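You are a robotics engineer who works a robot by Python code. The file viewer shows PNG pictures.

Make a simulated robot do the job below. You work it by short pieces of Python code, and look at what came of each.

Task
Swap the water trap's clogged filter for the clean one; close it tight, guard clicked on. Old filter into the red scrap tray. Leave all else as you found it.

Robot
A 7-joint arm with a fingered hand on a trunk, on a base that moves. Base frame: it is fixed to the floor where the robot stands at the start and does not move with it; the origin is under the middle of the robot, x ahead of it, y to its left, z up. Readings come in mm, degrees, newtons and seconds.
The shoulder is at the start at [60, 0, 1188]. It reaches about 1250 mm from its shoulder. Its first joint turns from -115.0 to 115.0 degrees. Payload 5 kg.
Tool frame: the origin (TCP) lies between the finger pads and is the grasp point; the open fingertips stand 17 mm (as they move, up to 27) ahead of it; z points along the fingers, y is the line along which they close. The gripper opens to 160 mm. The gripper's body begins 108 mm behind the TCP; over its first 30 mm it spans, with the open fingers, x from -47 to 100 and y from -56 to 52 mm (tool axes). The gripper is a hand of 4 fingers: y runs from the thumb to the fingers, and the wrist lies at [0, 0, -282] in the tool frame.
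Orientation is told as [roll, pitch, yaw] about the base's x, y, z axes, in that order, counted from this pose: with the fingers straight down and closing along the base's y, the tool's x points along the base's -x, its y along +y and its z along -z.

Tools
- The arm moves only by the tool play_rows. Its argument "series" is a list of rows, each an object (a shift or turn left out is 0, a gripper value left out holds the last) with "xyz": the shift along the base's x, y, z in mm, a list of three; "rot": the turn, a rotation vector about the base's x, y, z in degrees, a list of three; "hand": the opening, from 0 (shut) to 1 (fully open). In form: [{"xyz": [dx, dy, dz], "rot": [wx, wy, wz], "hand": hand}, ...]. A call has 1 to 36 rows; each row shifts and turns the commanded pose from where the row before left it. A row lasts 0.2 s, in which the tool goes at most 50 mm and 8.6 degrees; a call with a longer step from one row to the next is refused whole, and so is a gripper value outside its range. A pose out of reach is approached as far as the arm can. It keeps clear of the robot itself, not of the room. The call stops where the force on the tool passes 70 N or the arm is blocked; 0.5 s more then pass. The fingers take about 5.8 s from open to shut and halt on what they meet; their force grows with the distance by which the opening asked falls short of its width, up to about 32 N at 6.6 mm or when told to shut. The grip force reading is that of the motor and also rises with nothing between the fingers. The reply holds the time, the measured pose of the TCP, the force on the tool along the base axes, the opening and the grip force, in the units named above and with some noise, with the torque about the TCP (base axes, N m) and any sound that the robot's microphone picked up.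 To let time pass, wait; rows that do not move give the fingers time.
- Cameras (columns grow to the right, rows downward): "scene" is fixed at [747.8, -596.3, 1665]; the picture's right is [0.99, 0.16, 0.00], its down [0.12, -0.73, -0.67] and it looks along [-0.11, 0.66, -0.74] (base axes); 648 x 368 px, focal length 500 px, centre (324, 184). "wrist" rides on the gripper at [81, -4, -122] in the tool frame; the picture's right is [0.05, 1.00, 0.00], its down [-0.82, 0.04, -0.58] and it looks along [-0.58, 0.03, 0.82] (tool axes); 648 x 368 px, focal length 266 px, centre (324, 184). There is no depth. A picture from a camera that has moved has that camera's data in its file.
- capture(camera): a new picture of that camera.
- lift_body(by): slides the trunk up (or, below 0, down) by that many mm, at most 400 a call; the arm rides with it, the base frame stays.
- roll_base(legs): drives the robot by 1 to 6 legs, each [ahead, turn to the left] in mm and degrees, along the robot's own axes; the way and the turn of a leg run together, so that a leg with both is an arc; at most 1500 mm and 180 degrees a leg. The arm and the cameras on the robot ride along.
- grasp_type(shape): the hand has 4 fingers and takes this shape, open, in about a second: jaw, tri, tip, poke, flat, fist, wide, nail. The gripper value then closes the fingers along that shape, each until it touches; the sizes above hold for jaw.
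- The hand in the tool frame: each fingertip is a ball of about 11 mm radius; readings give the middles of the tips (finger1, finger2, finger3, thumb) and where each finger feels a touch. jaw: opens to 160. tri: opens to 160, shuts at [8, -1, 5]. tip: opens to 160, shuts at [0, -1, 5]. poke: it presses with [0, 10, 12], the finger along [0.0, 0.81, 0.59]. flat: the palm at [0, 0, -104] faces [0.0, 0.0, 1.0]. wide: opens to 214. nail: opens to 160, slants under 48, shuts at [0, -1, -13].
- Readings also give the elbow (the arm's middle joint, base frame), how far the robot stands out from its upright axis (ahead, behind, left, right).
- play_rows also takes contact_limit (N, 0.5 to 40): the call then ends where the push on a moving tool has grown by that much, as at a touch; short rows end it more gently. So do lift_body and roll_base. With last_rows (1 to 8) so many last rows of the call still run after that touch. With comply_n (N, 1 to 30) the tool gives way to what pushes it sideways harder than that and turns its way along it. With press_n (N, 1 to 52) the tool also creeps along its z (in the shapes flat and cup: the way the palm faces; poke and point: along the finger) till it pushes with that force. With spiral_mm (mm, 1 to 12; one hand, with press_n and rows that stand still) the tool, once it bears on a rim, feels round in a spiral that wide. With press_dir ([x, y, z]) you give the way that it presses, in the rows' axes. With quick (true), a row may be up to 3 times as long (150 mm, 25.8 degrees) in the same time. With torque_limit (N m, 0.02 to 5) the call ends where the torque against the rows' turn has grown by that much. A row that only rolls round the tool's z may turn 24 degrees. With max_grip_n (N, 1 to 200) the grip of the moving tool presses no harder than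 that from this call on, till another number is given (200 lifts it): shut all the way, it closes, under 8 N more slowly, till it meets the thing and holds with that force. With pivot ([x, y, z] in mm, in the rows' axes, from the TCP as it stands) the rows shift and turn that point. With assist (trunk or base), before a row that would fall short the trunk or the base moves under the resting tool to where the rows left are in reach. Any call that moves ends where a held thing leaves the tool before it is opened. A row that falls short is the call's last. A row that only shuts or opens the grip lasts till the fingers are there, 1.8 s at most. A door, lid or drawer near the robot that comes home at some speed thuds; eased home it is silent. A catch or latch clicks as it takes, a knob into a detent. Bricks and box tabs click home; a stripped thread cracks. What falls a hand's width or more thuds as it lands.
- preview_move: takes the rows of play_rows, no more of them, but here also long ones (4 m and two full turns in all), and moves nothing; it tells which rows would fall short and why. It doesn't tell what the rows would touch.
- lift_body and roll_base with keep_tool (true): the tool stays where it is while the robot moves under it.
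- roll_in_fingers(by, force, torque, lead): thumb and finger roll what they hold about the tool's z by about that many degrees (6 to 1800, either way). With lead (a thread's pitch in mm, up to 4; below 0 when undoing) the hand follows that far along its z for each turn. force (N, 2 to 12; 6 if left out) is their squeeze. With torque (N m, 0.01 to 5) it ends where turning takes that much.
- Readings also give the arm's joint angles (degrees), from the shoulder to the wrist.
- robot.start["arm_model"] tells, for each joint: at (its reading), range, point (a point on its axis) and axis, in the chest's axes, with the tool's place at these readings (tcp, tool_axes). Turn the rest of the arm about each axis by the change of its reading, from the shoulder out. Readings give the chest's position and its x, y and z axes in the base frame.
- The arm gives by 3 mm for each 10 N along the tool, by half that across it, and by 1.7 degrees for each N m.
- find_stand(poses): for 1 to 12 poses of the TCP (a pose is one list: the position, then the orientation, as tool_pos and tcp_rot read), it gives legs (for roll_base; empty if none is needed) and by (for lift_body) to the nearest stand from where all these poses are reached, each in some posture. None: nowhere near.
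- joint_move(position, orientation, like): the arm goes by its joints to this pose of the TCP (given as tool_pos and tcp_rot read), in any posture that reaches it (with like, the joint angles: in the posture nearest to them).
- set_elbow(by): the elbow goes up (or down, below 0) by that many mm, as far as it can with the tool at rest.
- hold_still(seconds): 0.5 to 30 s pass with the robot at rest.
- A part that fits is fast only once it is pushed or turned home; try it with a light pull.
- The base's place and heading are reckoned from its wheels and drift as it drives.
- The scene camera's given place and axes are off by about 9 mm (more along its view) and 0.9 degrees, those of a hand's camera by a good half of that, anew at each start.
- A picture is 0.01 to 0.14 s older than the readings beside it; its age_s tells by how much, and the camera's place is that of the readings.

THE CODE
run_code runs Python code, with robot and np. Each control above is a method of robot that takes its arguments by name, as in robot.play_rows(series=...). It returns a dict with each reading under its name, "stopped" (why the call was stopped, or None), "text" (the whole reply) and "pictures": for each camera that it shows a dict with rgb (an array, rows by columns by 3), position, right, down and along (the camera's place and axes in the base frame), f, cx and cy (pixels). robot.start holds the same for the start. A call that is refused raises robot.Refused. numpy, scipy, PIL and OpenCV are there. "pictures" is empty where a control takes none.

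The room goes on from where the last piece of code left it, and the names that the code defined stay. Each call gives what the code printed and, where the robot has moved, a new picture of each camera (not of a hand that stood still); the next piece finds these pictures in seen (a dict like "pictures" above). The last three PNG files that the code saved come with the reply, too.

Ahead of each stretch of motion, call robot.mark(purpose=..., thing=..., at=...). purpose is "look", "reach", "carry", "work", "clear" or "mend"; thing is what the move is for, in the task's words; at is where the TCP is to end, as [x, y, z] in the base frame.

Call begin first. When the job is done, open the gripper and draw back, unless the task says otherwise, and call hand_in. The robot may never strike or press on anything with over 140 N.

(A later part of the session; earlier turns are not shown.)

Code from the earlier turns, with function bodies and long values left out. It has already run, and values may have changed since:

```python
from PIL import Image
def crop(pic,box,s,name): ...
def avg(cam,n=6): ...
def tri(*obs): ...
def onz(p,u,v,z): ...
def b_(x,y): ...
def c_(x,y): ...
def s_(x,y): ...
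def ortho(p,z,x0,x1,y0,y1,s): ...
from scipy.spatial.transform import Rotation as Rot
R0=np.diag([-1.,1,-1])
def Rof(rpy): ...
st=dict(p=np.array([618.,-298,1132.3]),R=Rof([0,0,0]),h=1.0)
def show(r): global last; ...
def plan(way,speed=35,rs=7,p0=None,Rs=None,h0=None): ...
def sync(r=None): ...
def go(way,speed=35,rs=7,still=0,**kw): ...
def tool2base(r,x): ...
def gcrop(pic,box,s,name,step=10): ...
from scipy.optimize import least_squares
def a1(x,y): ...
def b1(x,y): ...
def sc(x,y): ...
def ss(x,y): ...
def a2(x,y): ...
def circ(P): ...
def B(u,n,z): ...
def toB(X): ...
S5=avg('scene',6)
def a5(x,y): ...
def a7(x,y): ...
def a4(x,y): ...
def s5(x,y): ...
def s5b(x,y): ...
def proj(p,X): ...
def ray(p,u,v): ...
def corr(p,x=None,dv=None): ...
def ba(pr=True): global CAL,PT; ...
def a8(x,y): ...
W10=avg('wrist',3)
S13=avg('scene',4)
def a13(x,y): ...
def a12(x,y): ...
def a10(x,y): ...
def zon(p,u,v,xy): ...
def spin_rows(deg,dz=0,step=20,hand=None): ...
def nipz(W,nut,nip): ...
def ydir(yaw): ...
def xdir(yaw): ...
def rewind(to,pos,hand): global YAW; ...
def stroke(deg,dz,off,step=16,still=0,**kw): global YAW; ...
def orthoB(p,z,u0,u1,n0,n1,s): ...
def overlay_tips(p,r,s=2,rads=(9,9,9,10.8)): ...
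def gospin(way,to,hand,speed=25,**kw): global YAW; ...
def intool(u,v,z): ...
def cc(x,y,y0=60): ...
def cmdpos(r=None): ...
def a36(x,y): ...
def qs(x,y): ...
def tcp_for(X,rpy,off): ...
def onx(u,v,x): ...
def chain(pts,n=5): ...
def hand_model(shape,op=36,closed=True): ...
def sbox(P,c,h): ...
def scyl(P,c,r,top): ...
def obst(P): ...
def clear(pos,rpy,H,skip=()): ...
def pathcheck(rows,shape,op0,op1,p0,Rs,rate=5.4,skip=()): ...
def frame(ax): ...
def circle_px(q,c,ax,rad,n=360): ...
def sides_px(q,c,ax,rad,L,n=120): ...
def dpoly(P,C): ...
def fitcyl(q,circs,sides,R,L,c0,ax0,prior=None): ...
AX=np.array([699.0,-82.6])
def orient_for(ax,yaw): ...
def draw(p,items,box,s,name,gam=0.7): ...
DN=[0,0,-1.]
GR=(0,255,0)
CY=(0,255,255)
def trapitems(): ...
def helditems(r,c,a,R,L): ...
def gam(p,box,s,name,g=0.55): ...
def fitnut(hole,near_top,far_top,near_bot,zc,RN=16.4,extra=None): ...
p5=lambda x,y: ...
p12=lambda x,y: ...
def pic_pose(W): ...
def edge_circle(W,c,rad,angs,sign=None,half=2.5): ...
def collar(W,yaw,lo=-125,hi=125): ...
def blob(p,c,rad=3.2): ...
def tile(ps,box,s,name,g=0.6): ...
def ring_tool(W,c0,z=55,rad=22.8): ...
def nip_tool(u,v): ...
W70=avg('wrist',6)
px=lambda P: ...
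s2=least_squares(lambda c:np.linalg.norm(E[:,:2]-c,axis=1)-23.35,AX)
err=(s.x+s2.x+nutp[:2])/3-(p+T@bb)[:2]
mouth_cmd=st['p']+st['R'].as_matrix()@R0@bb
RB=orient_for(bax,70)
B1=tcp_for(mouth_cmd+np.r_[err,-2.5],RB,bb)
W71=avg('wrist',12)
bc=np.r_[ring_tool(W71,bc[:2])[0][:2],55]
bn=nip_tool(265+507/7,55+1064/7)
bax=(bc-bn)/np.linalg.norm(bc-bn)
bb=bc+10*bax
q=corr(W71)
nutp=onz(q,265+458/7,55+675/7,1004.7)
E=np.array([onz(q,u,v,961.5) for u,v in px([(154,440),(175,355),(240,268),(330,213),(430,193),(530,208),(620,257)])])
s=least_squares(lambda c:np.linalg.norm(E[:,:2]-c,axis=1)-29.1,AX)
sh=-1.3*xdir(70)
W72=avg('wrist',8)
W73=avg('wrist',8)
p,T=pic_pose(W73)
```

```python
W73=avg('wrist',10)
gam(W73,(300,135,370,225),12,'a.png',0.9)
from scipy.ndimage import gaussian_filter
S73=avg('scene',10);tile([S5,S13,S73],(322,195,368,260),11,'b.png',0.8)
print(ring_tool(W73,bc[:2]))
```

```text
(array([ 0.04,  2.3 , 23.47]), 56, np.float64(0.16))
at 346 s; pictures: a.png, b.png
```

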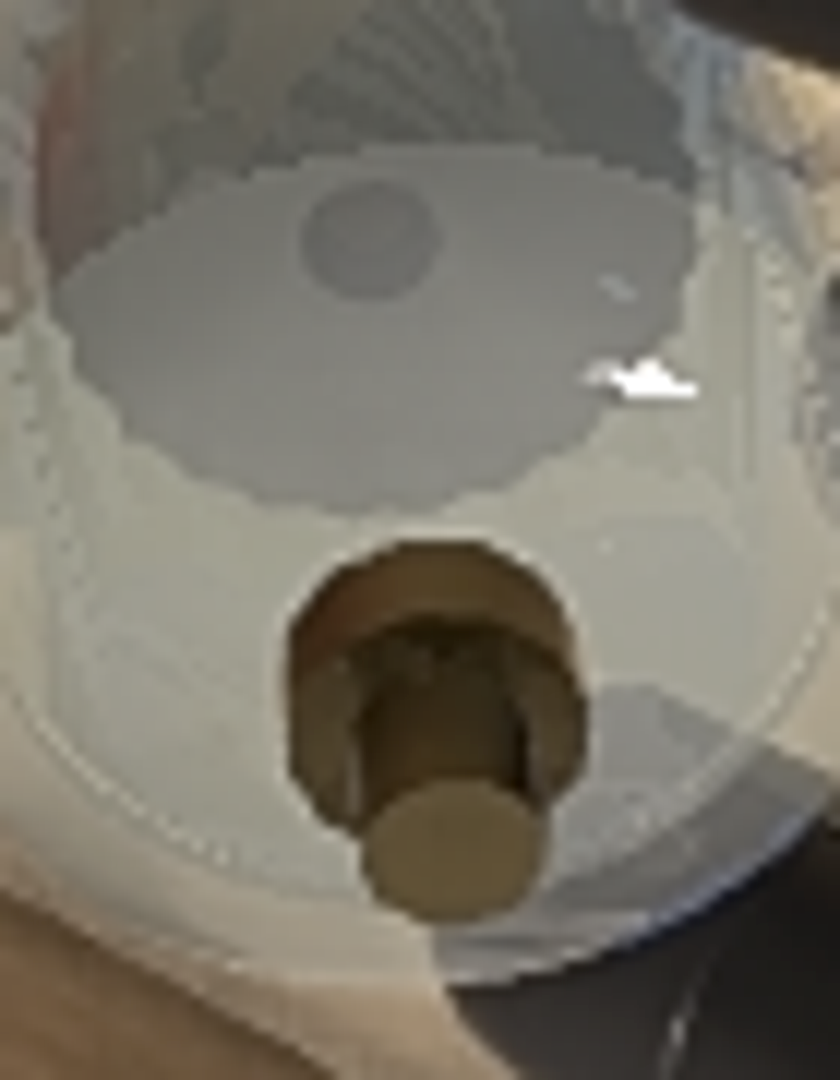

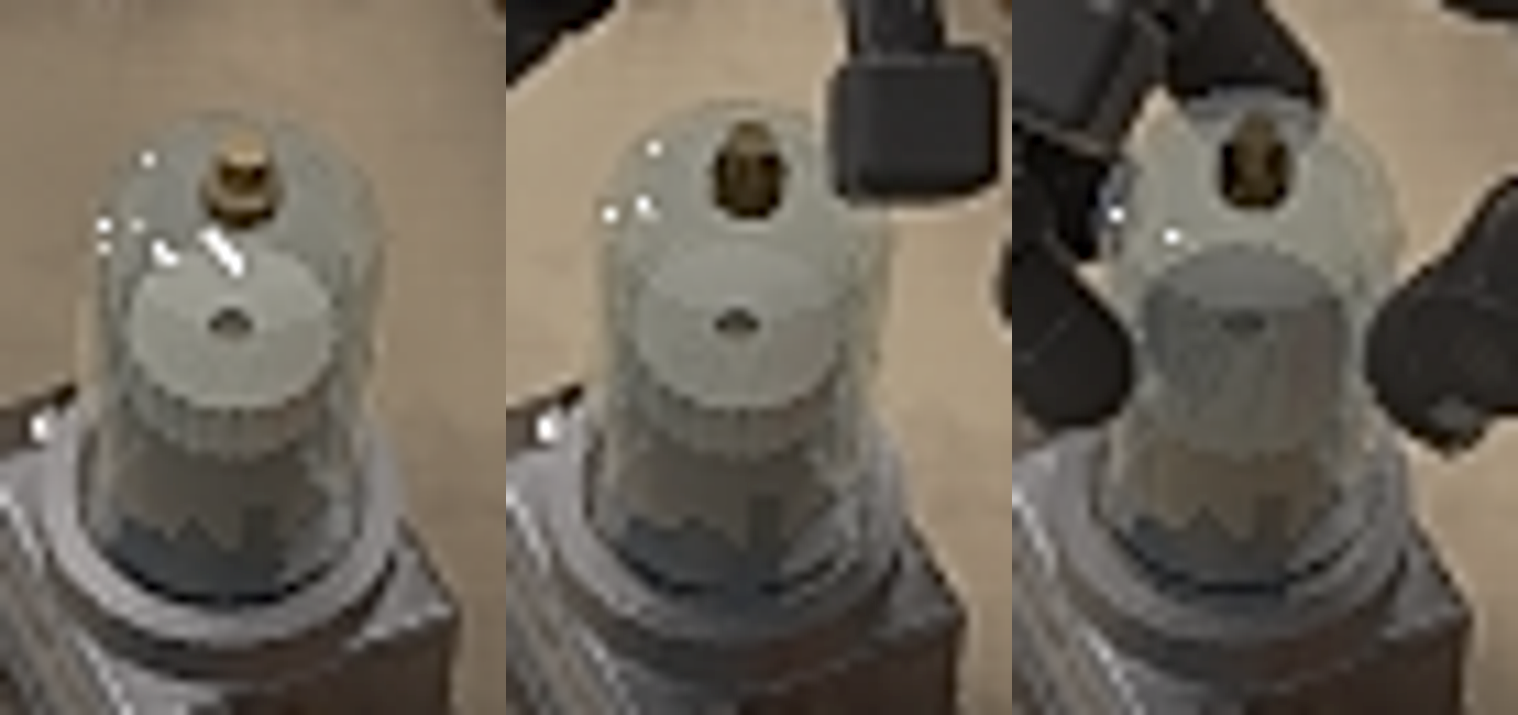

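```python
robot.mark(purpose="work",thing="bowl",at=[*AX,1015])
bn=nip_tool(300+454/12,135+850/12)
st['R']=Rof(RB);st['p']=cmdpos();print(st['p'])
pv=st['R'].as_matrix()@R0@((bn+np.array([0.5,2.3,55]))/2);pv[2]=0;print(pv,st['p']+pv)
rows=[dict(xyz=[0,0,-1.2])]+spin_rows(-272,dz=-2.2,step=8.5)+[dict()]*2
print(len(rows))
r=robot.play_rows(series=rows,pivot=pv.tolist(),torque_limit=0.25);show(r)
W74=avg('wrist',8);S74=avg('scene',8)
gam(W74,(265,55,395,225),6,'a.png',0.9);tile([S5,S73,S74],(322,195,368,260),11,'b.png',0.8)
```

```text
[ 704.0174449   -82.51136774 1018.9882185 ]
[-4.37591501  0.65833195  0.        ] [ 699.64152989  -81.8530358  1018.9882185 ]
36
clock: 353.7
tool_pos: [699.2, -78.0, 1016.1]
tcp_rot: [2.3, 0.5, 157.8]
contact_force: [-1.8, -2.0, 2.2]
mean force: [-1.67, -2.54, 2.41]
torque: [-0.01, 0.03, 0.02]
opening: 31.5
gripper_force: 13.9
shape: jaw
fingertips: [[29.2, 18.2, 5.4], [0.5, 34.1, 7.0], [-30.1, 18.0, 3.3], [0.2, -28.1, 4.1]]
touch: [[22.2, 14.6, 4.9], [0.2, 25.7, 7.9], -, [0.4, -18.1, 4.2]]
joint angles: [-13.2, 32.7, -25.0, 104.9, 15.2, 46.0, 93.3]
joints allow a turn about the tool's z of: [120.0, -330.0]
at 354 s; pictures: scene, wrist, a.png, b.png
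```

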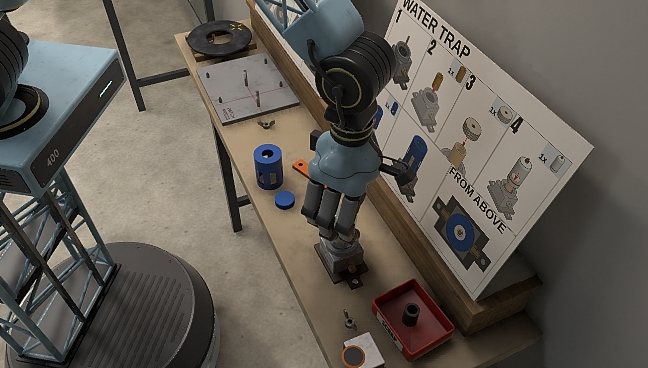

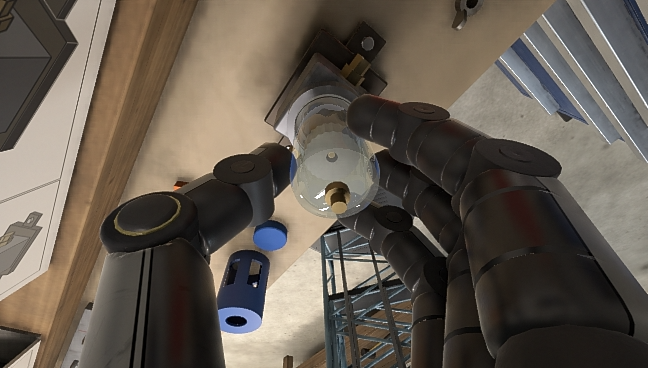

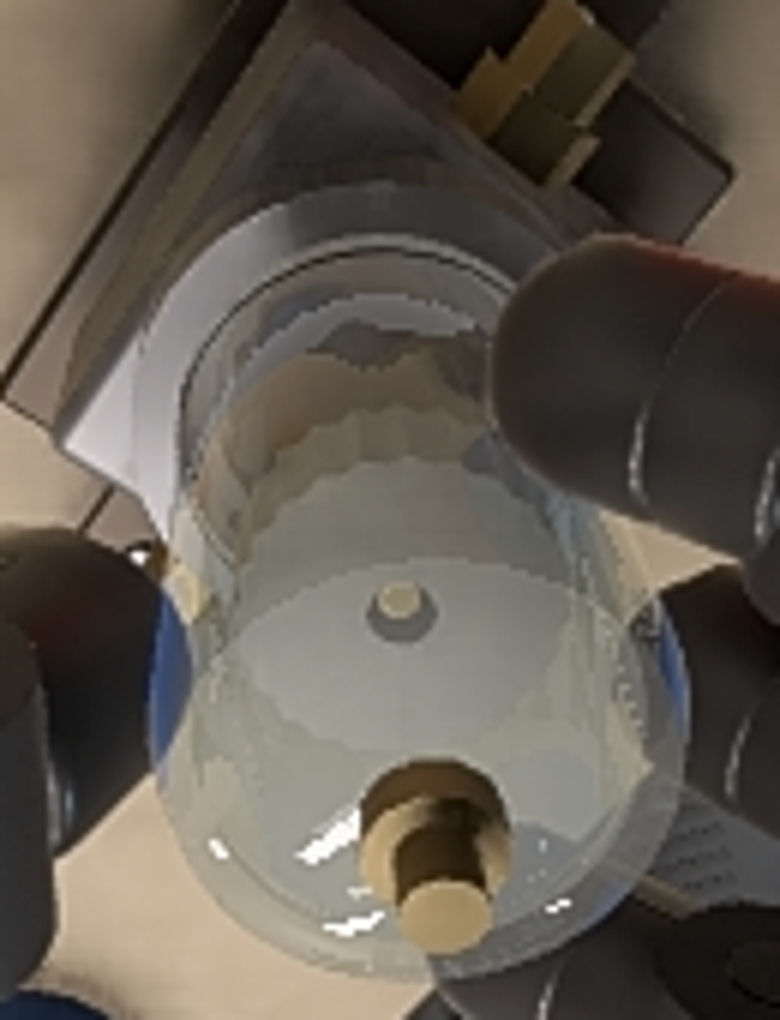

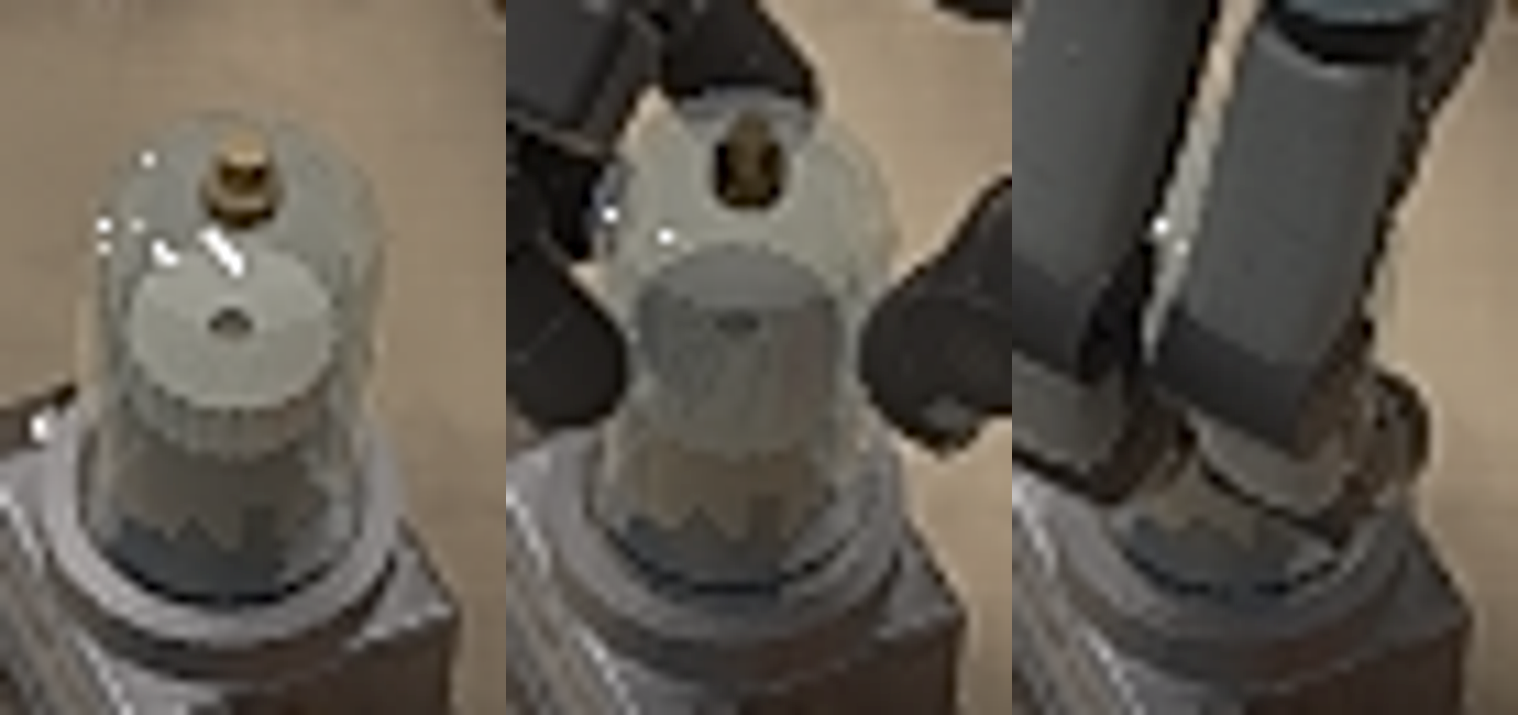

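```python
def nipz2(W,nut,nip):
    q=corr(W);nutp=onz(q,*nut,PT['nut'][2]);return zon(q,*nip,nutp[:2])[2]
print(nipz2(W73,(300+370/12,135+242/12),(300+454/12,135+850/12)),nipz2(W74,(265+401/6,55+613/6),(265+447/6,55+917/6)))
Rz=Rot.from_rotvec([0,0,-272],degrees=True)
st['p']=st['p']+pv-Rz.apply(pv)+[0,0,-3.4];st['R']=Rz*st['R'];YAW=-202
r=robot.play_rows(series=[dict(hand=0.38)]);st['h']=0.38
tp=B(0,0,1017.5)-3*ydir(70)
rows,(p,R,h)=plan([(B(0,0,1017),(0,0,-195),0.38)],rs=8.3)
sp=spin_rows(265,step=21,hand=0.38)
for q_ in sp:q_['xyz']=((tp-p)/len(sp)).tolist()
r=robot.play_rows(series=rows+sp);show(r);st.update(p=tp,R=Rof([0,0,70]));YAW=70
W75=avg('wrist',8);S75=avg('scene',8)
gam(W75,(300,135,370,225),10,'a.png',0.9);tile([S5,S13,S75],(322,195,368,260),11,'b.png',0.8)
```

```text
1050.9 1049.56
clock: 359.7
tool_pos: [702.8, -82.2, 1015.9]
tcp_rot: [-0.1, 0.1, 70.2]
contact_force: [0.3, 1.0, 0.2]
torque: [0.0, -0.01, 0.02]
opening: 60.1
gripper_force: 0.1
shape: jaw
fingertips: [[29.1, 41.0, 5.9], [-0.2, 40.9, 6.8], [-29.6, 41.1, 5.8], [0.4, -42.9, 4.1]]
joint angles: [38.1, 37.3, 41.4, 104.6, -31.5, 50.3, -141.8]
joints allow a turn about the tool's z of: [360.0, -50.0]
at 360 s; pictures: scene, wrist, a.png, b.png
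```

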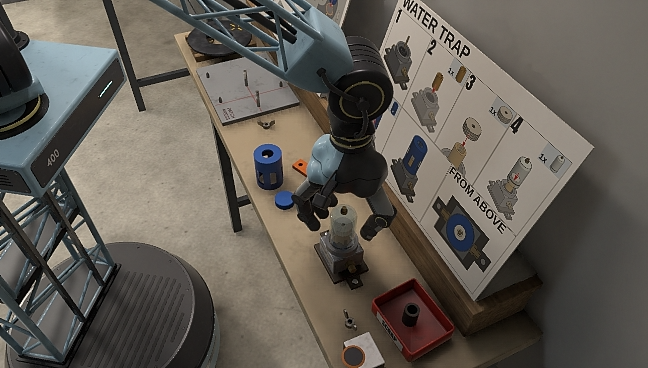

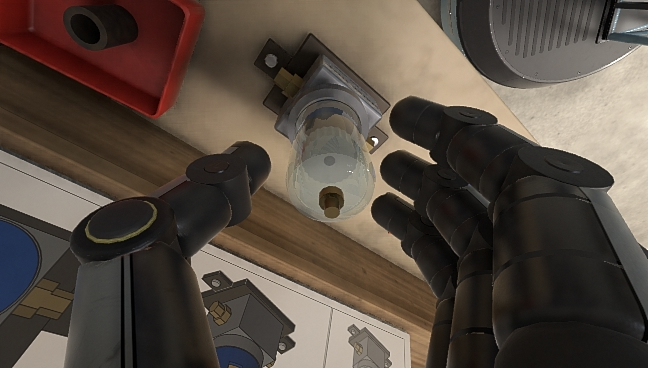

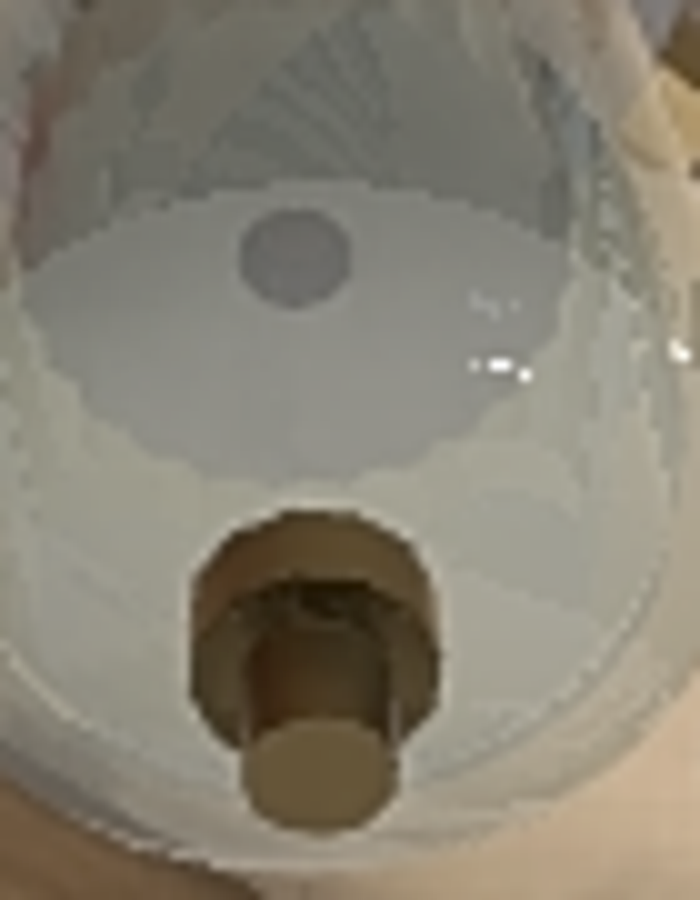

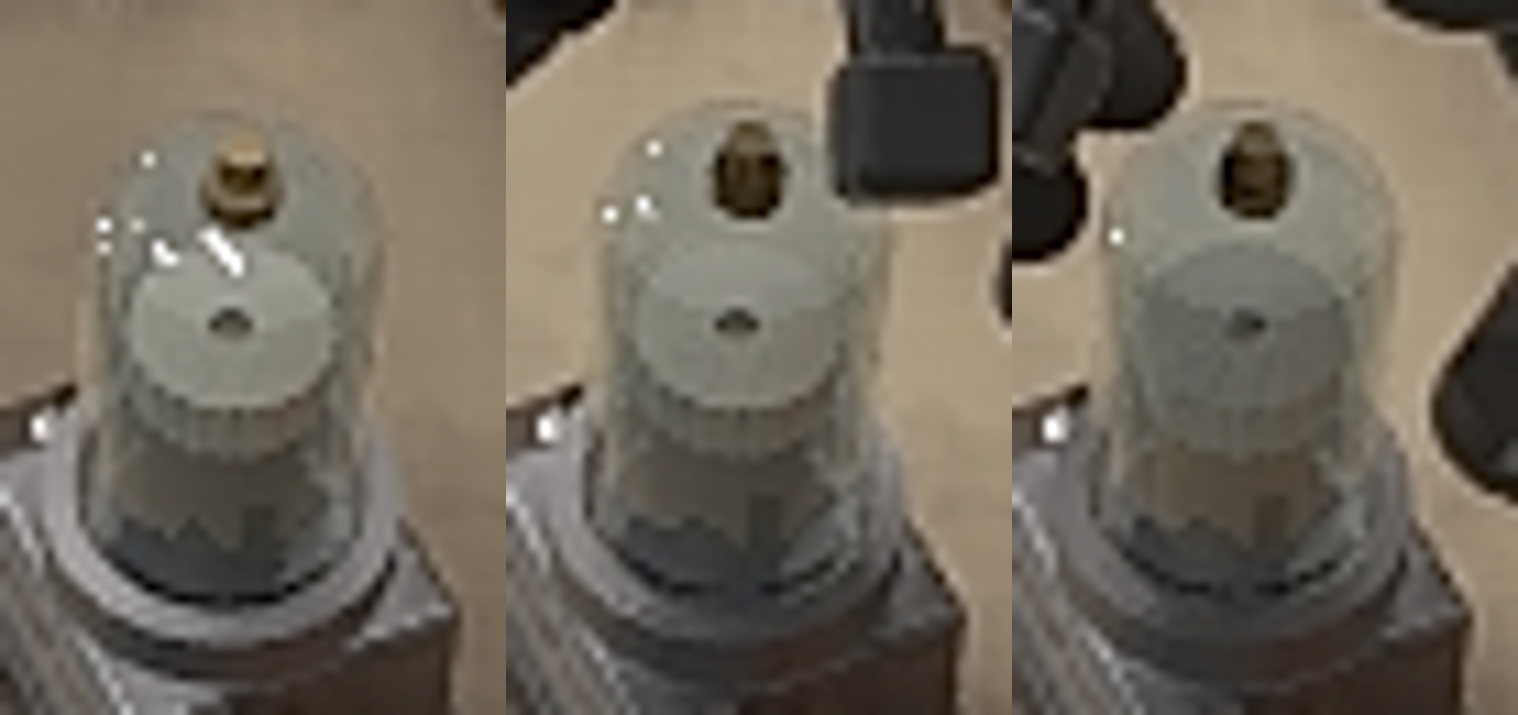

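```python
print(nipz2(W75,(300+296/10,135+259/10),(300+320/10,135+777/10)))
r=robot.play_rows(series=[dict(hand=0.17)],max_grip_n=16);show(r)
r=stroke(-305,-2.4,3.0,step=14,torque_limit=0.3,still=2);print(YAW)
W76=avg('wrist',8)
gam(W76,(300,135,370,225),10,'a.png',0.9)
```

```text
1049.52
clock: 361.1
tool_pos: [702.7, -82.8, 1015.0]
tcp_rot: [0.1, 0.2, 69.7]
contact_force: [2.9, -1.9, 0.5]
mean force: [0.05, 0.15, 0.11]
torque: [0.05, 0.05, 0.0]
opening: 37.0
gripper_force: 15.6
shape: jaw
fingertips: [[30.1, 25.4, 5.2], [0.2, 34.7, 6.7], [-29.7, 24.2, 4.1], [-0.2, -29.0, 3.1]]
touch: [-, [0.5, 25.3, 7.4], -, [0.2, -19.6, 3.2]]
joint angles: [38.0, 37.4, 41.3, 104.4, -31.4, 50.3, -141.6]
joints allow a turn about the tool's z of: [360.0, -50.0]
clock: 366.2
tool_pos: [702.8, -80.6, 1014.8]
tcp_rot: [0.1, 0.1, 124.9]
contact_force: [2.9, 3.2, 0.5]
mean force: [2.55, 2.26, 0.0]
torque: [-0.03, 0.03, 0.0]
opening: 33.0
gripper_force: 15.5
shape: jaw
fingertips: [[30.1, 19.3, 4.0], [0.2, 34.7, 6.7], [-29.9, 19.6, 4.6], [-0.3, -27.6, 4.2]]
touch: [-, [-0.1, 26.7, 7.4], -, [0.2, -18.2, 3.5]]
joint angles: [-17.1, 34.6, -31.9, 104.5, 23.7, 47.7, 118.6]
joints allow a turn about the tool's z of: [80.0, -360.0]
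-235
at 366 s; pictures: scene, wrist, a.png
```

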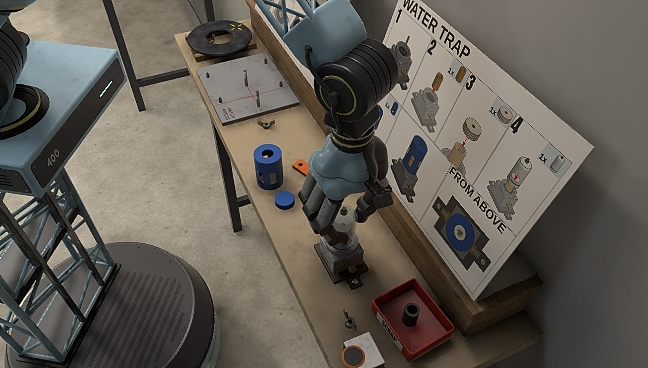

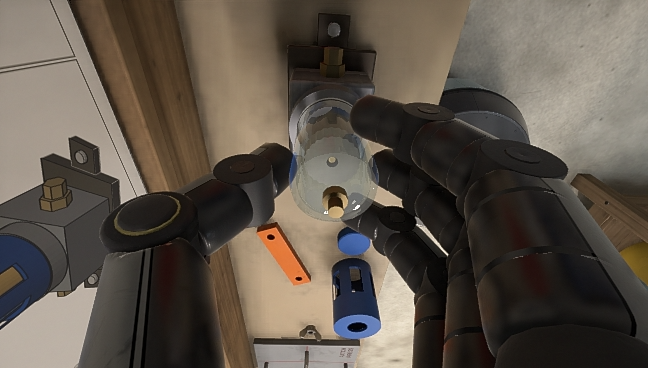

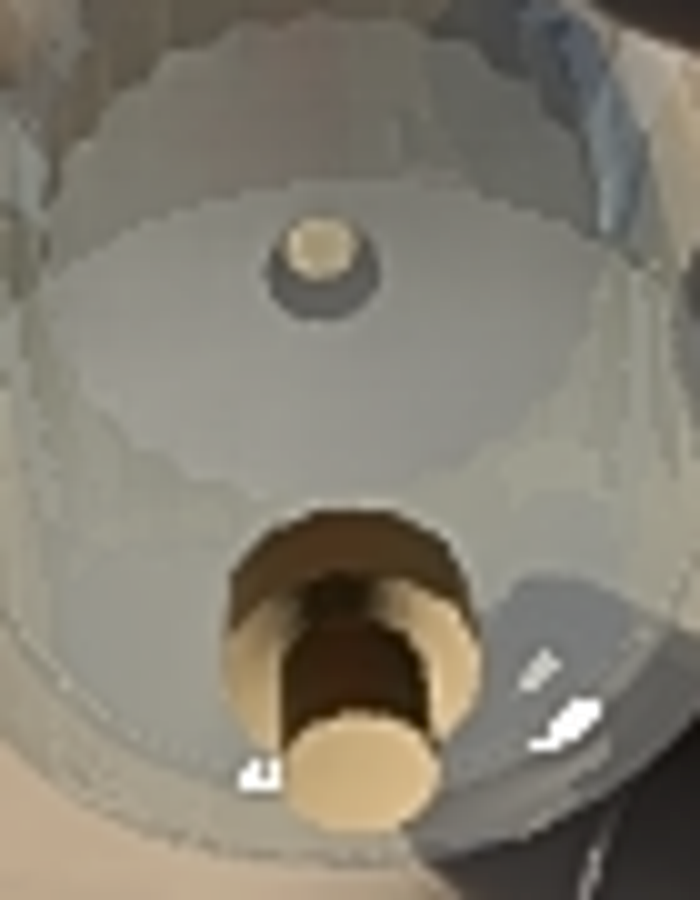

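```python
print(nipz2(W76,(300+323/10,135+269/10),(300+361/10,135+773/10)))
r=rewind(40,B(0,0,1015.5)-3*ydir(40),0.38)
r=robot.play_rows(series=[dict(hand=0.16)],max_grip_n=24);show(r)
r=stroke(-190,-1.4,3.0,step=6,torque_limit=0.3,still=2);print(YAW)
W77=avg('wrist',8)
gam(W77,(300,135,370,225),10,'a.png',0.9)
```

```text
1048.09
clock: 371.1
tool_pos: [701.2, -84.3, 1014.4]
tcp_rot: [0.1, 0.0, 40.2]
contact_force: [0.3, -1.1, 0.2]
torque: [-0.03, 0.01, -0.02]
opening: 60.7
gripper_force: 0.1
shape: jaw
fingertips: [[29.4, 39.7, 5.8], [0.4, 41.5, 5.3], [-30.4, 40.7, 6.5], [0.3, -43.9, 5.0]]
joint angles: [34.1, 35.6, 35.5, 104.6, -26.7, 48.5, -115.8]
joints allow a turn about the tool's z of: [360.0, -80.0]
clock: 372.6
tool_pos: [702.2, -85.7, 1013.5]
tcp_rot: [0.2, 0.0, 39.9]
contact_force: [4.1, -2.9, 0.0]
mean force: [1.09, -0.64, -0.05]
torque: [0.06, 0.01, -0.05]
opening: 35.0
gripper_force: 24.0
shape: jaw
fingertips: [[30.1, 19.5, 3.2], [-0.2, 35.5, 7.1], [-29.7, 19.1, 3.3], [-0.2, -27.1, 2.6]]
touch: [-, [1.0, 27.6, 6.1], -, [-1.0, -17.7, 2.2]]
joint angles: [34.2, 35.7, 35.4, 104.4, -26.6, 48.6, -115.8]
joints allow a turn about the tool's z of: [360.0, -80.0]
clock: 378.4
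tool_pos: [694.0, -80.9, 1013.2]
tcp_rot: [0.3, 0.2, -101.2]
contact_force: [-2.7, -0.3, -0.2]
torque: [-0.04, -0.09, -0.01]
opening: 30.8
gripper_force: 24.2
shape: jaw
fingertips: [[29.8, 16.1, 3.3], [-0.2, 35.5, 7.1], [-30.4, 15.5, 2.8], [-0.2, -27.1, 2.6]]
touch: [[21.3, 12.1, 4.8], [1.5, 28.0, 7.2], [-22.6, 12.2, 3.3], [-1.0, -17.1, 3.0]]
joint angles: [7.9, 30.0, 0.7, 106.1, -0.5, 43.5, 4.3]
joints allow a turn about the tool's z of: [220.0, -230.0]
stopped in row 25: the torque grew by the amount asked; the commanded pose is now the measured one
-101.19999999999999
at 378 s; pictures: scene, wrist, a.png
```

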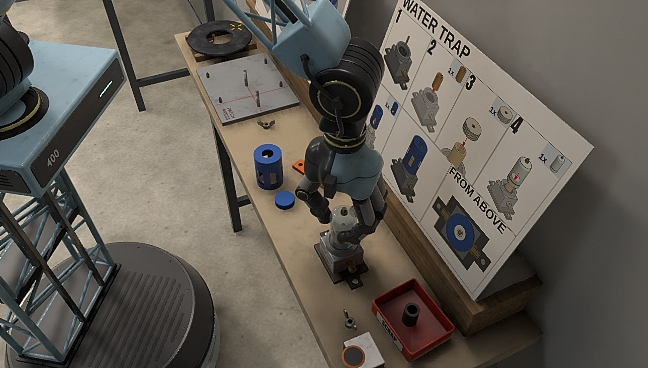

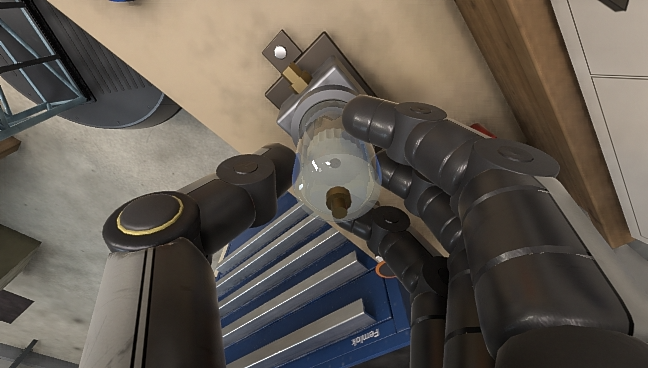

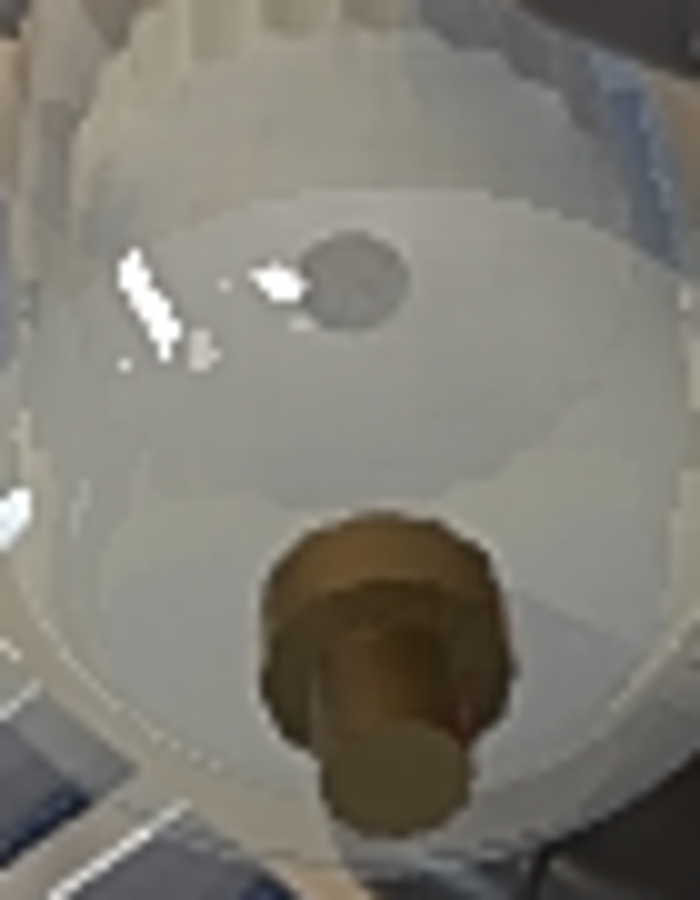

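```python
st['h']=0.16
robot.mark(purpose='work',thing='bowl of the water trap (tighten)',at=[694.0,-80.9,1013.2])
r=stroke(-20,0,4.5,step=1.4,still=2,torque_limit=0.55)
```

```text
clock: 381.5
tool_pos: [694.2, -80.0, 1013.2]
tcp_rot: [0.6, 0.3, -109.0]
contact_force: [-0.5, 0.3, 1.0]
torque: [0.0, -0.06, 0.27]
opening: 30.9
gripper_force: 23.7
shape: jaw
fingertips: [[29.9, 16.0, 3.3], [-0.2, 35.5, 7.1], [-30.4, 15.5, 2.8], [0.2, -26.5, 2.2]]
touch: [[22.1, 12.5, 2.9], [-0.4, 28.3, 7.0], [-21.9, 12.0, 2.6], [-0.5, -16.1, 3.2]]
joint angles: [6.4, 29.9, -1.1, 106.3, 1.0, 43.1, 10.9]
joints allow a turn about the tool's z of: [210.0, -230.0]
stopped in row 9: the torque grew by the amount asked; the commanded pose is now the measured one
at 382 s; pictures: scene, wrist
```

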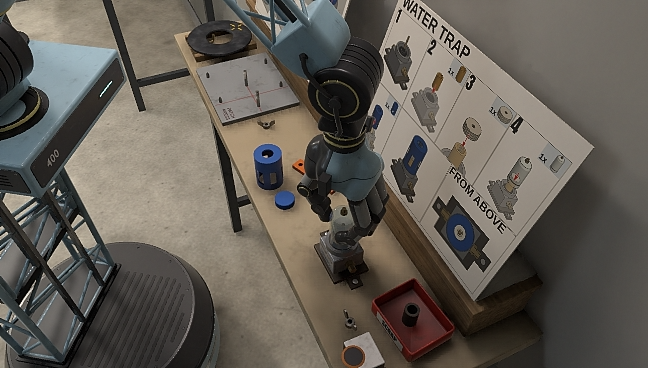

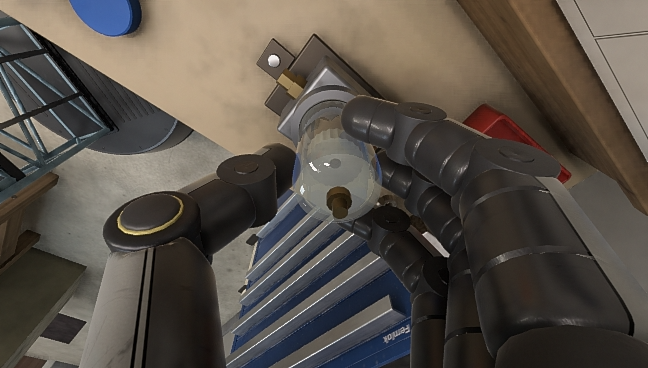

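```python
Wt=avg('wrist',10);St=avg('scene',10)
names=[k for k,v in globals().items() if isinstance(v,dict) and 'rgb' in v]
for k in names:
    v=globals()[k]
    if v['f']<400:
        try: 
            pp=pic_pose(v);print(k,np.round(pp[0],1),np.round(pp[1],1) if not isinstance(pp[1],Rot) else np.round((pp[1]*R0.inv()).as_euler('xyz',degrees=True),1))
        except Exception as e: print(k,e)
    else: print(k,'scene')
crop(Wt,(270,70,410,240),6,'a.png')
```

```text
v [ 618.2 -296.6 1131.8] [[-1.  0.  0.]
 [ 0.  1.  0.]
 [-0.  0. -1.]]
S0 scene
W0 [ 618.2 -296.6 1131.8] [[-1.  0.  0.]
 [ 0.  1.  0.]
 [-0.  0. -1.]]
W1 [ 684.7  -93.6 1097.8] [[-0.8 -0.6 -0. ]
 [-0.6  0.8  0. ]
 [ 0.   0.  -1. ]]
S1 scene
W2 [ 695.2  -86.  1026.6] [[-0.8 -0.6 -0. ]
 [-0.6  0.8  0. ]
 [ 0.   0.  -1. ]]
S2 scene
W3 [ 694.6  -84.9 1026.3] [[-0.8 -0.6 -0. ]
 [-0.6  0.8  0. ]
 [ 0.   0.  -1. ]]
S3 scene
W4 [ 695.4  -85.7 1133.6] [[-0.8 -0.6 -0. ]
 [-0.6  0.8  0. ]
 [ 0.   0.  -1. ]]
S4 scene
W5 [522.2  82.5 964.7] [[-0.8 -0.6 -0. ]
 [-0.6  0.8  0. ]
 [ 0.   0.  -1. ]]
S5 scene
W6 [522.   82.5 964.5] [[-0.8 -0.6 -0. ]
 [-0.6  0.8  0. ]
 [ 0.   0.  -1. ]]
W7 [ 521.6   80.8 1029.6] [[-0.8 -0.6 -0. ]
 [-0.6  0.8  0. ]
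 [-0.   0.  -1. ]]
S7 scene
W8 [ 699.6  -85.1 1079.3] [[-0.8 -0.6 -0. ]
 [-0.6  0.8  0. ]
 [ 0.   0.  -1. ]]
S8 scene
W9 [ 699.6  -84.4 1015. ] [[-0.8 -0.6 -0. ]
 [-0.6  0.8  0. ]
 [ 0.   0.  -1. ]]
W10 [ 698.5  -84.6 1014.6] [[-0.8 -0.6 -0. ]
 [-0.6  0.8  0. ]
 [ 0.   0.  -1. ]]
W11 [ 698.4  -84.4 1013.8] [[-0.8 -0.6  0. ]
 [-0.6  0.8  0. ]
 [-0.   0.  -1. ]]
W12 [ 698.2  -85.4 1014.1] [[-0.5 -0.9 -0. ]
 [-0.9  0.5  0. ]
 [-0.   0.  -1. ]]
W13 [ 699.7  -82.  1017.5] [[ 0.2 -1.  -0. ]
 [-1.  -0.2 -0. ]
 [-0.   0.  -1. ]]
S13 scene
q [ 706.5  -80.7 1025.6] [[-0.3 -0.9 -0. ]
 [-0.9  0.3  0. ]
 [ 0.   0.  -1. ]]
W14 [ 700.2  -81.4 1017.3] [[ 0.8 -0.6 -0. ]
 [-0.6 -0.8  0. ]
 [-0.  -0.  -1. ]]
W15 [ 701.6  -80.6 1017.4] [[ 0.8 -0.6 -0. ]
 [-0.6 -0.8  0. ]
 [-0.  -0.  -1. ]]
W16 [ 700.8  -83.9 1019.4] [[-0.7 -0.7  0. ]
 [-0.7  0.7  0. ]
 [-0.   0.  -1. ]]
W17 [ 701.8  -84.4 1019.9] [[-0.7 -0.7  0. ]
 [-0.7  0.7  0. ]
 [-0.   0.  -1. ]]
W18 [ 700.   -86.3 1022.5] [[-0.8 -0.6  0. ]
 [-0.6  0.8  0. ]
 [-0.   0.  -1. ]]
W19 [ 701.4  -84.5 1083.3] [[-0.8 -0.6  0. ]
 [-0.6  0.8  0. ]
 [-0.  -0.  -1. ]]
S19 scene
W20 [525.6 187.9 967.5] [[-0.8 -0.6  0. ]
 [-0.6  0.8 -0. ]
 [-0.  -0.  -1. ]]
S20 scene
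W21 [525.6 188.1 967.3] [[-0.8 -0.6  0. ]
 [-0.6  0.8 -0. ]
 [-0.  -0.  -1. ]]
W22 [ 526.7  189.8 1036. ] [[-0.8 -0.6  0. ]
 [-0.6  0.8  0. ]
 [-0.  -0.  -1. ]]
W23 [ 698.3  -82.5 1005.7] [[ 0.7 -0.7 -0. ]
 [-0.7 -0.7 -0. ]
 [-0.   0.  -1. ]]
S23 scene
W [ 698.3  -82.5 1005.7] [[ 0.7 -0.7 -0. ]
 [-0.7 -0.7 -0. ]
 [-0.   0.  -1. ]]
WT [-0. -0. -0.] [[ 1.  0. -0.]
 [ 0.  1. -0.]
 [-0. -0.  1.]]
W24 [ 700.5  -79.8 1004.5] [[ 0.7 -0.7 -0. ]
 [-0.7 -0.7 -0. ]
 [-0.   0.  -1. ]]
W25 [ 700.2  -79.1 1005.2] [[ 0.9 -0.4 -0. ]
 [-0.4 -0.9 -0. ]
 [-0.   0.  -1. ]]
W26 [ 700.9  -82.3 1005.7] [[-0.4 -0.9  0. ]
 [-0.9  0.4  0. ]
 [-0.   0.  -1. ]]
W27 [ 702.4  -80.6 1007.7] [[ 0.7 -0.7 -0. ]
 [-0.7 -0.7  0. ]
 [-0.  -0.  -1. ]]
W28 [ 703.   -83.6 1008.3] [[-0.4 -0.9 -0. ]
 [-0.9  0.4  0. ]
 [-0.   0.  -1. ]]
W29 [ 703.   -83.5 1008.7] [[-0.4 -0.9 -0. ]
 [-0.9  0.4  0. ]
 [-0.   0.  -1. ]]
S29 scene
W30 [ 701.6  -80.9 1007.7] [[ 0.7 -0.7  0. ]
 [-0.7 -0.7  0. ]
 [-0.  -0.  -1. ]]
W31 [ 702.   -83.3 1010. ] [[-0.4 -0.9 -0. ]
 [-0.9  0.4  0. ]
 [-0.   0.  -1. ]]
Wa [ 702.   -78.1 1008.1] [[ 0.7 -0.7 -0. ]
 [-0.7 -0.7  0. ]
 [-0.   0.  -1. ]]
W32 [ 702.3  -82.6 1012.2] [[-0.4 -0.9  0. ]
 [-0.9  0.4  0. ]
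 [-0.  -0.  -1. ]]
S32 scene
W33 [ 701.3  -82.6 1037.2] [[-0.4 -0.9  0. ]
 [-0.9  0.4  0. ]
 [-0.  -0.  -1. ]]
S33 scene
W34 [630.6  -6.2 920.1] [[-0.2 -1.  -0. ]
 [-1.   0.2  0. ]
 [-0.   0.  -1. ]]
S34 scene
W35 [630.7  -6.3 920. ] [[-0.2 -1.  -0. ]
 [-1.   0.2  0. ]
 [-0.   0.  -1. ]]
W36 [ 698.1  -83.1 1035.4] [[-0.7 -0.7 -0. ]
 [-0.7  0.7  0. ]
 [-0.   0.  -1. ]]
S36 scene
qS scene
W37 [700.2 -83.9 993. ] [[-0.7 -0.7 -0. ]
 [-0.7  0.7  0. ]
 [-0.   0.  -1. ]]
W38 [699.9 -84.  993.3] [[-0.7 -0.7 -0. ]
 [-0.7  0.7  0. ]
 [-0.   0.  -1. ]]
W39 [ 701.7  -82.9 1052.6] [[-0.7 -0.7 -0. ]
 [-0.7  0.7  0. ]
 [-0.   0.  -1. ]]
S39 scene
W40 [ 831.4 -186.6  942. ] [[-0.8 -0.6  0. ]
 [-0.6  0.8  0. ]
 [-0.   0.  -1. ]]
S40 scene
W41 [774.8 -52.4 987.5] [[-0.7 -0.7  0.2]
 [-0.7  0.7  0.1]
 [-0.2  0.  -1. ]]
S41 scene
W42 [773.5 -52.9 933.2] [[-0.7 -0.7  0.2]
 [-0.7  0.7  0.1]
 [-0.2  0.  -1. ]]
S42 scene
W43 [ 774.3 -118.9  994. ] [[-0.8  0.4  0.4]
 [ 0.4  0.9 -0.1]
 [-0.3  0.1 -0.9]]
S43 scene
W44 [ 773.  -118.2  937.3] [[-0.8  0.4  0.4]
 [ 0.4  0.9 -0.1]
 [-0.3  0.1 -0.9]]
S44 scene
W45 [ 774.7 -119.5  934.7] [[-0.8  0.4  0.4]
 [ 0.4  0.9 -0.1]
 [-0.3  0.1 -0.9]]
W46 [ 777.  -120.1 1011.6] [[-0.8  0.4  0.4]
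 [ 0.4  0.9 -0.1]
 [-0.3  0.1 -0.9]]
S46 scene
qT [-3.5 -1.   0.7] [[ 1. -0. -0.]
 [ 0.  1.  0.]
 [ 0. -0.  1.]]
W47 [ 701.5  -84.8 1042. ] [[-0.7 -0.7  0.2]
 [-0.6  0.7  0.4]
 [-0.4  0.2 -0.9]]
S47 scene
W48 [699.  -84.1 990.2] [[-0.7 -0.7  0.2]
 [-0.6  0.7  0.3]
 [-0.3  0.1 -0.9]]
S48 scene
W49 [ 677.2  -61.3 1048.7] [[-0.5 -0.9  0. ]
 [-0.9  0.5  0. ]
 [-0.   0.  -1. ]]
S49 scene
W50 [627.8  -9.2 963. ] [[-0. -1. -0.]
 [-1.  0.  0.]
 [-0.  0. -1.]]
S50 scene
W51 [627.5  -4.4 899.4] [[-0. -1. -0.]
 [-1.  0. -0.]
 [ 0.  0. -1.]]
S51 scene
W52 [625.5  -6.5 900.3] [[-0. -1. -0.]
 [-1.  0.  0.]
 [-0.  0. -1.]]
W53 [625.2  -5.8 917.6] [[-0. -1. -0.]
 [-1.  0.  0.]
 [-0.  0. -1.]]
W54 [ 698.5  -84.3 1007.4] [[-0. -1. -0.]
 [-1.  0. -0.]
 [ 0.  0. -1.]]
S54 scene
W55 [ 699.1  -81.2 1002.3] [[-0. -1. -0.]
 [-1.  0.  0.]
 [-0.  0. -1.]]
W56 [700.  -80.8 992.6] [[-0. -1. -0.]
 [-1.  0. -0.]
 [ 0.  0. -1.]]
W57 [698.7 -82.1 992.6] [[-1.  0.  0.]
 [ 0.  1. -0.]
 [-0. -0. -1.]]
W58 [ 702.3  -81.6 1005.2] [[-0.3 -0.9 -0. ]
 [-0.9  0.3  0. ]
 [-0.   0.  -1. ]]
S58 scene
W59 [ 704.1  -78.8 1004.7] [[ 0.6 -0.8 -0. ]
 [-0.8 -0.6 -0. ]
 [-0.   0.  -1. ]]
S59 scene
S scene
W60 [ 702.4  -80.5 1006.9] [[ 0.6 -0.8 -0. ]
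 [-0.8 -0.6  0. ]
 [-0.   0.  -1. ]]
W61 [ 702.5  -80.6 1007. ] [[ 0.6 -0.8 -0. ]
 [-0.8 -0.6  0. ]
 [-0.   0.  -1. ]]
W62 [ 703.5  -80.1 1005.4] [[ 0.6 -0.8 -0. ]
 [-0.8 -0.6  0. ]
 [-0.   0.  -1. ]]
W63 [ 703.9  -78.1 1002.9] [[ 0.6 -0.8 -0. ]
 [-0.8 -0.6  0. ]
 [-0.   0.  -1. ]]
W64 [ 696.1  -81.4 1003.7] [[-0.2  1.   0. ]
 [ 1.   0.2  0. ]
 [-0.   0.  -1. ]]
W65 [ 695.2  -80.5 1005. ] [[-0.2  1.   0. ]
 [ 1.   0.2  0. ]
 [ 0.   0.  -1. ]]
S65 scene
W66 [ 696.8  -82.  1045.1] [[-0.1  1.   0. ]
 [ 1.   0.1  0. ]
 [ 0.   0.  -1. ]]
W67 [ 527.   189.6 1037.9] [[-0.8 -0.6  0. ]
 [-0.6  0.8 -0. ]
 [-0.  -0.  -1. ]]
W68 [527.9 190.4 966.5] [[-0.8 -0.6 -0. ]
 [-0.6  0.8  0. ]
 [-0.   0.  -1. ]]
W69 [ 702.3  -84.  1087.2] [[-0.3 -0.9  0. ]
 [-0.9  0.3  0. ]
 [-0.  -0.  -1. ]]
S69 scene
W70 [ 705.   -83.1 1032.3] [[-0.3 -0.9 -0. ]
 [-0.9  0.3  0. ]
 [-0.   0.  -1. ]]
S70 scene
W71 [ 704.4  -83.6 1026.4] [[-0.3 -0.9 -0. ]
 [-0.9  0.3  0. ]
 [ 0.   0.  -1. ]]
S71 scene
W72 [ 704.9  -82.1 1027.7] [[-0.3 -0.9 -0. ]
 [-0.9  0.3  0. ]
 [ 0.   0.  -1. ]]
W73 [ 703.8  -82.  1019.4] [[-0.3 -0.9 -0. ]
 [-0.9  0.3  0. ]
 [ 0.   0.  -1. ]]
S73 scene
W74 [ 699.2  -77.6 1016.4] [[ 0.9 -0.4 -0. ]
 [-0.4 -0.9 -0. ]
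 [ 0.   0.  -1. ]]
S74 scene
W75 [ 701.   -82.9 1016.1] [[-0.3 -0.9  0. ]
 [-0.9  0.3 -0. ]
 [ 0.  -0.  -1. ]]
S75 scene
W76 [ 704.   -79.7 1014.7] [[ 0.6 -0.8 -0. ]
 [-0.8 -0.6 -0. ]
 [ 0.   0.  -1. ]]
W77 [ 694.   -78.9 1013.8] [[ 0.2  1.   0. ]
 [ 1.  -0.2 -0. ]
 [ 0.   0.  -1. ]]
Wt [ 693.3  -79.2 1013.7] [[ 0.3  0.9  0. ]
 [ 0.9 -0.3  0. ]
 [ 0.   0.  -1. ]]
St scene
at 382 s; pictures: a.png
```

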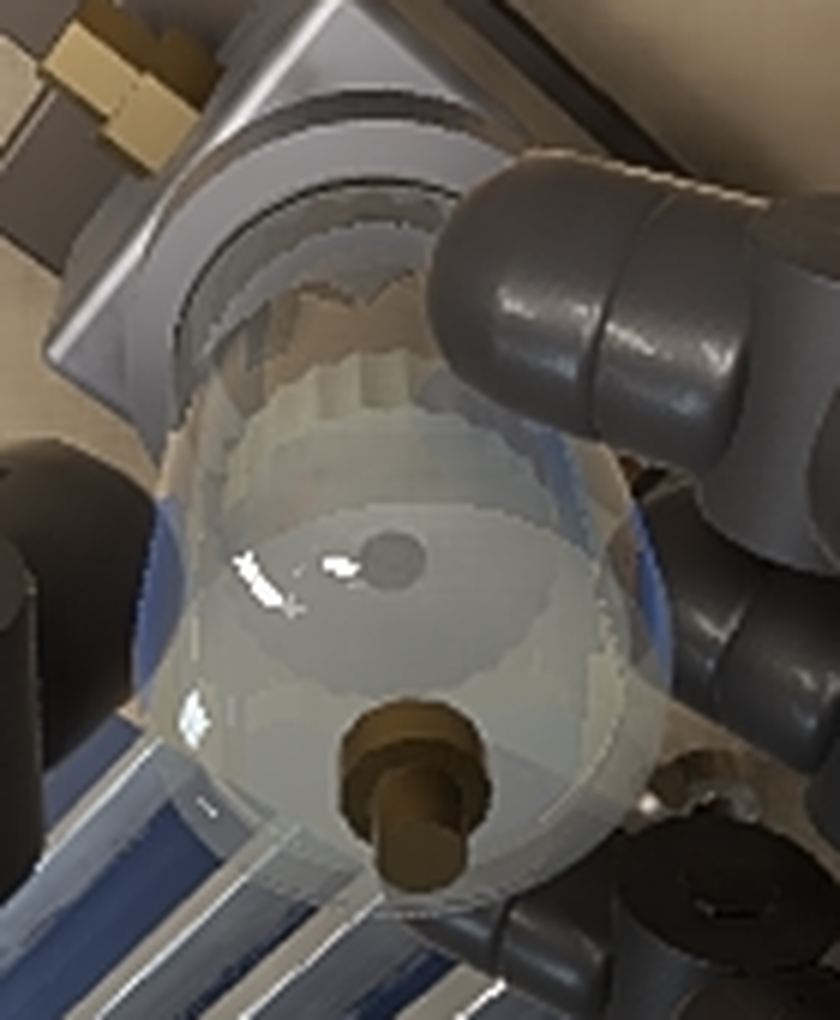

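```python
ims=[]
for W_ in (W10,W77,Wt):
    im=Image.fromarray(W_['rgb']).crop((280,70,400,240));ims.append(np.array(im.resize((120*5,170*5),Image.LANCZOS)))
Image.fromarray(np.hstack(ims)).save('a.png')
print(nipz2(Wt,(270+393/6,70+560/6),(270+421/6,70+855/6)))
```

```text
1046.91
at 382 s; pictures: a.png
```

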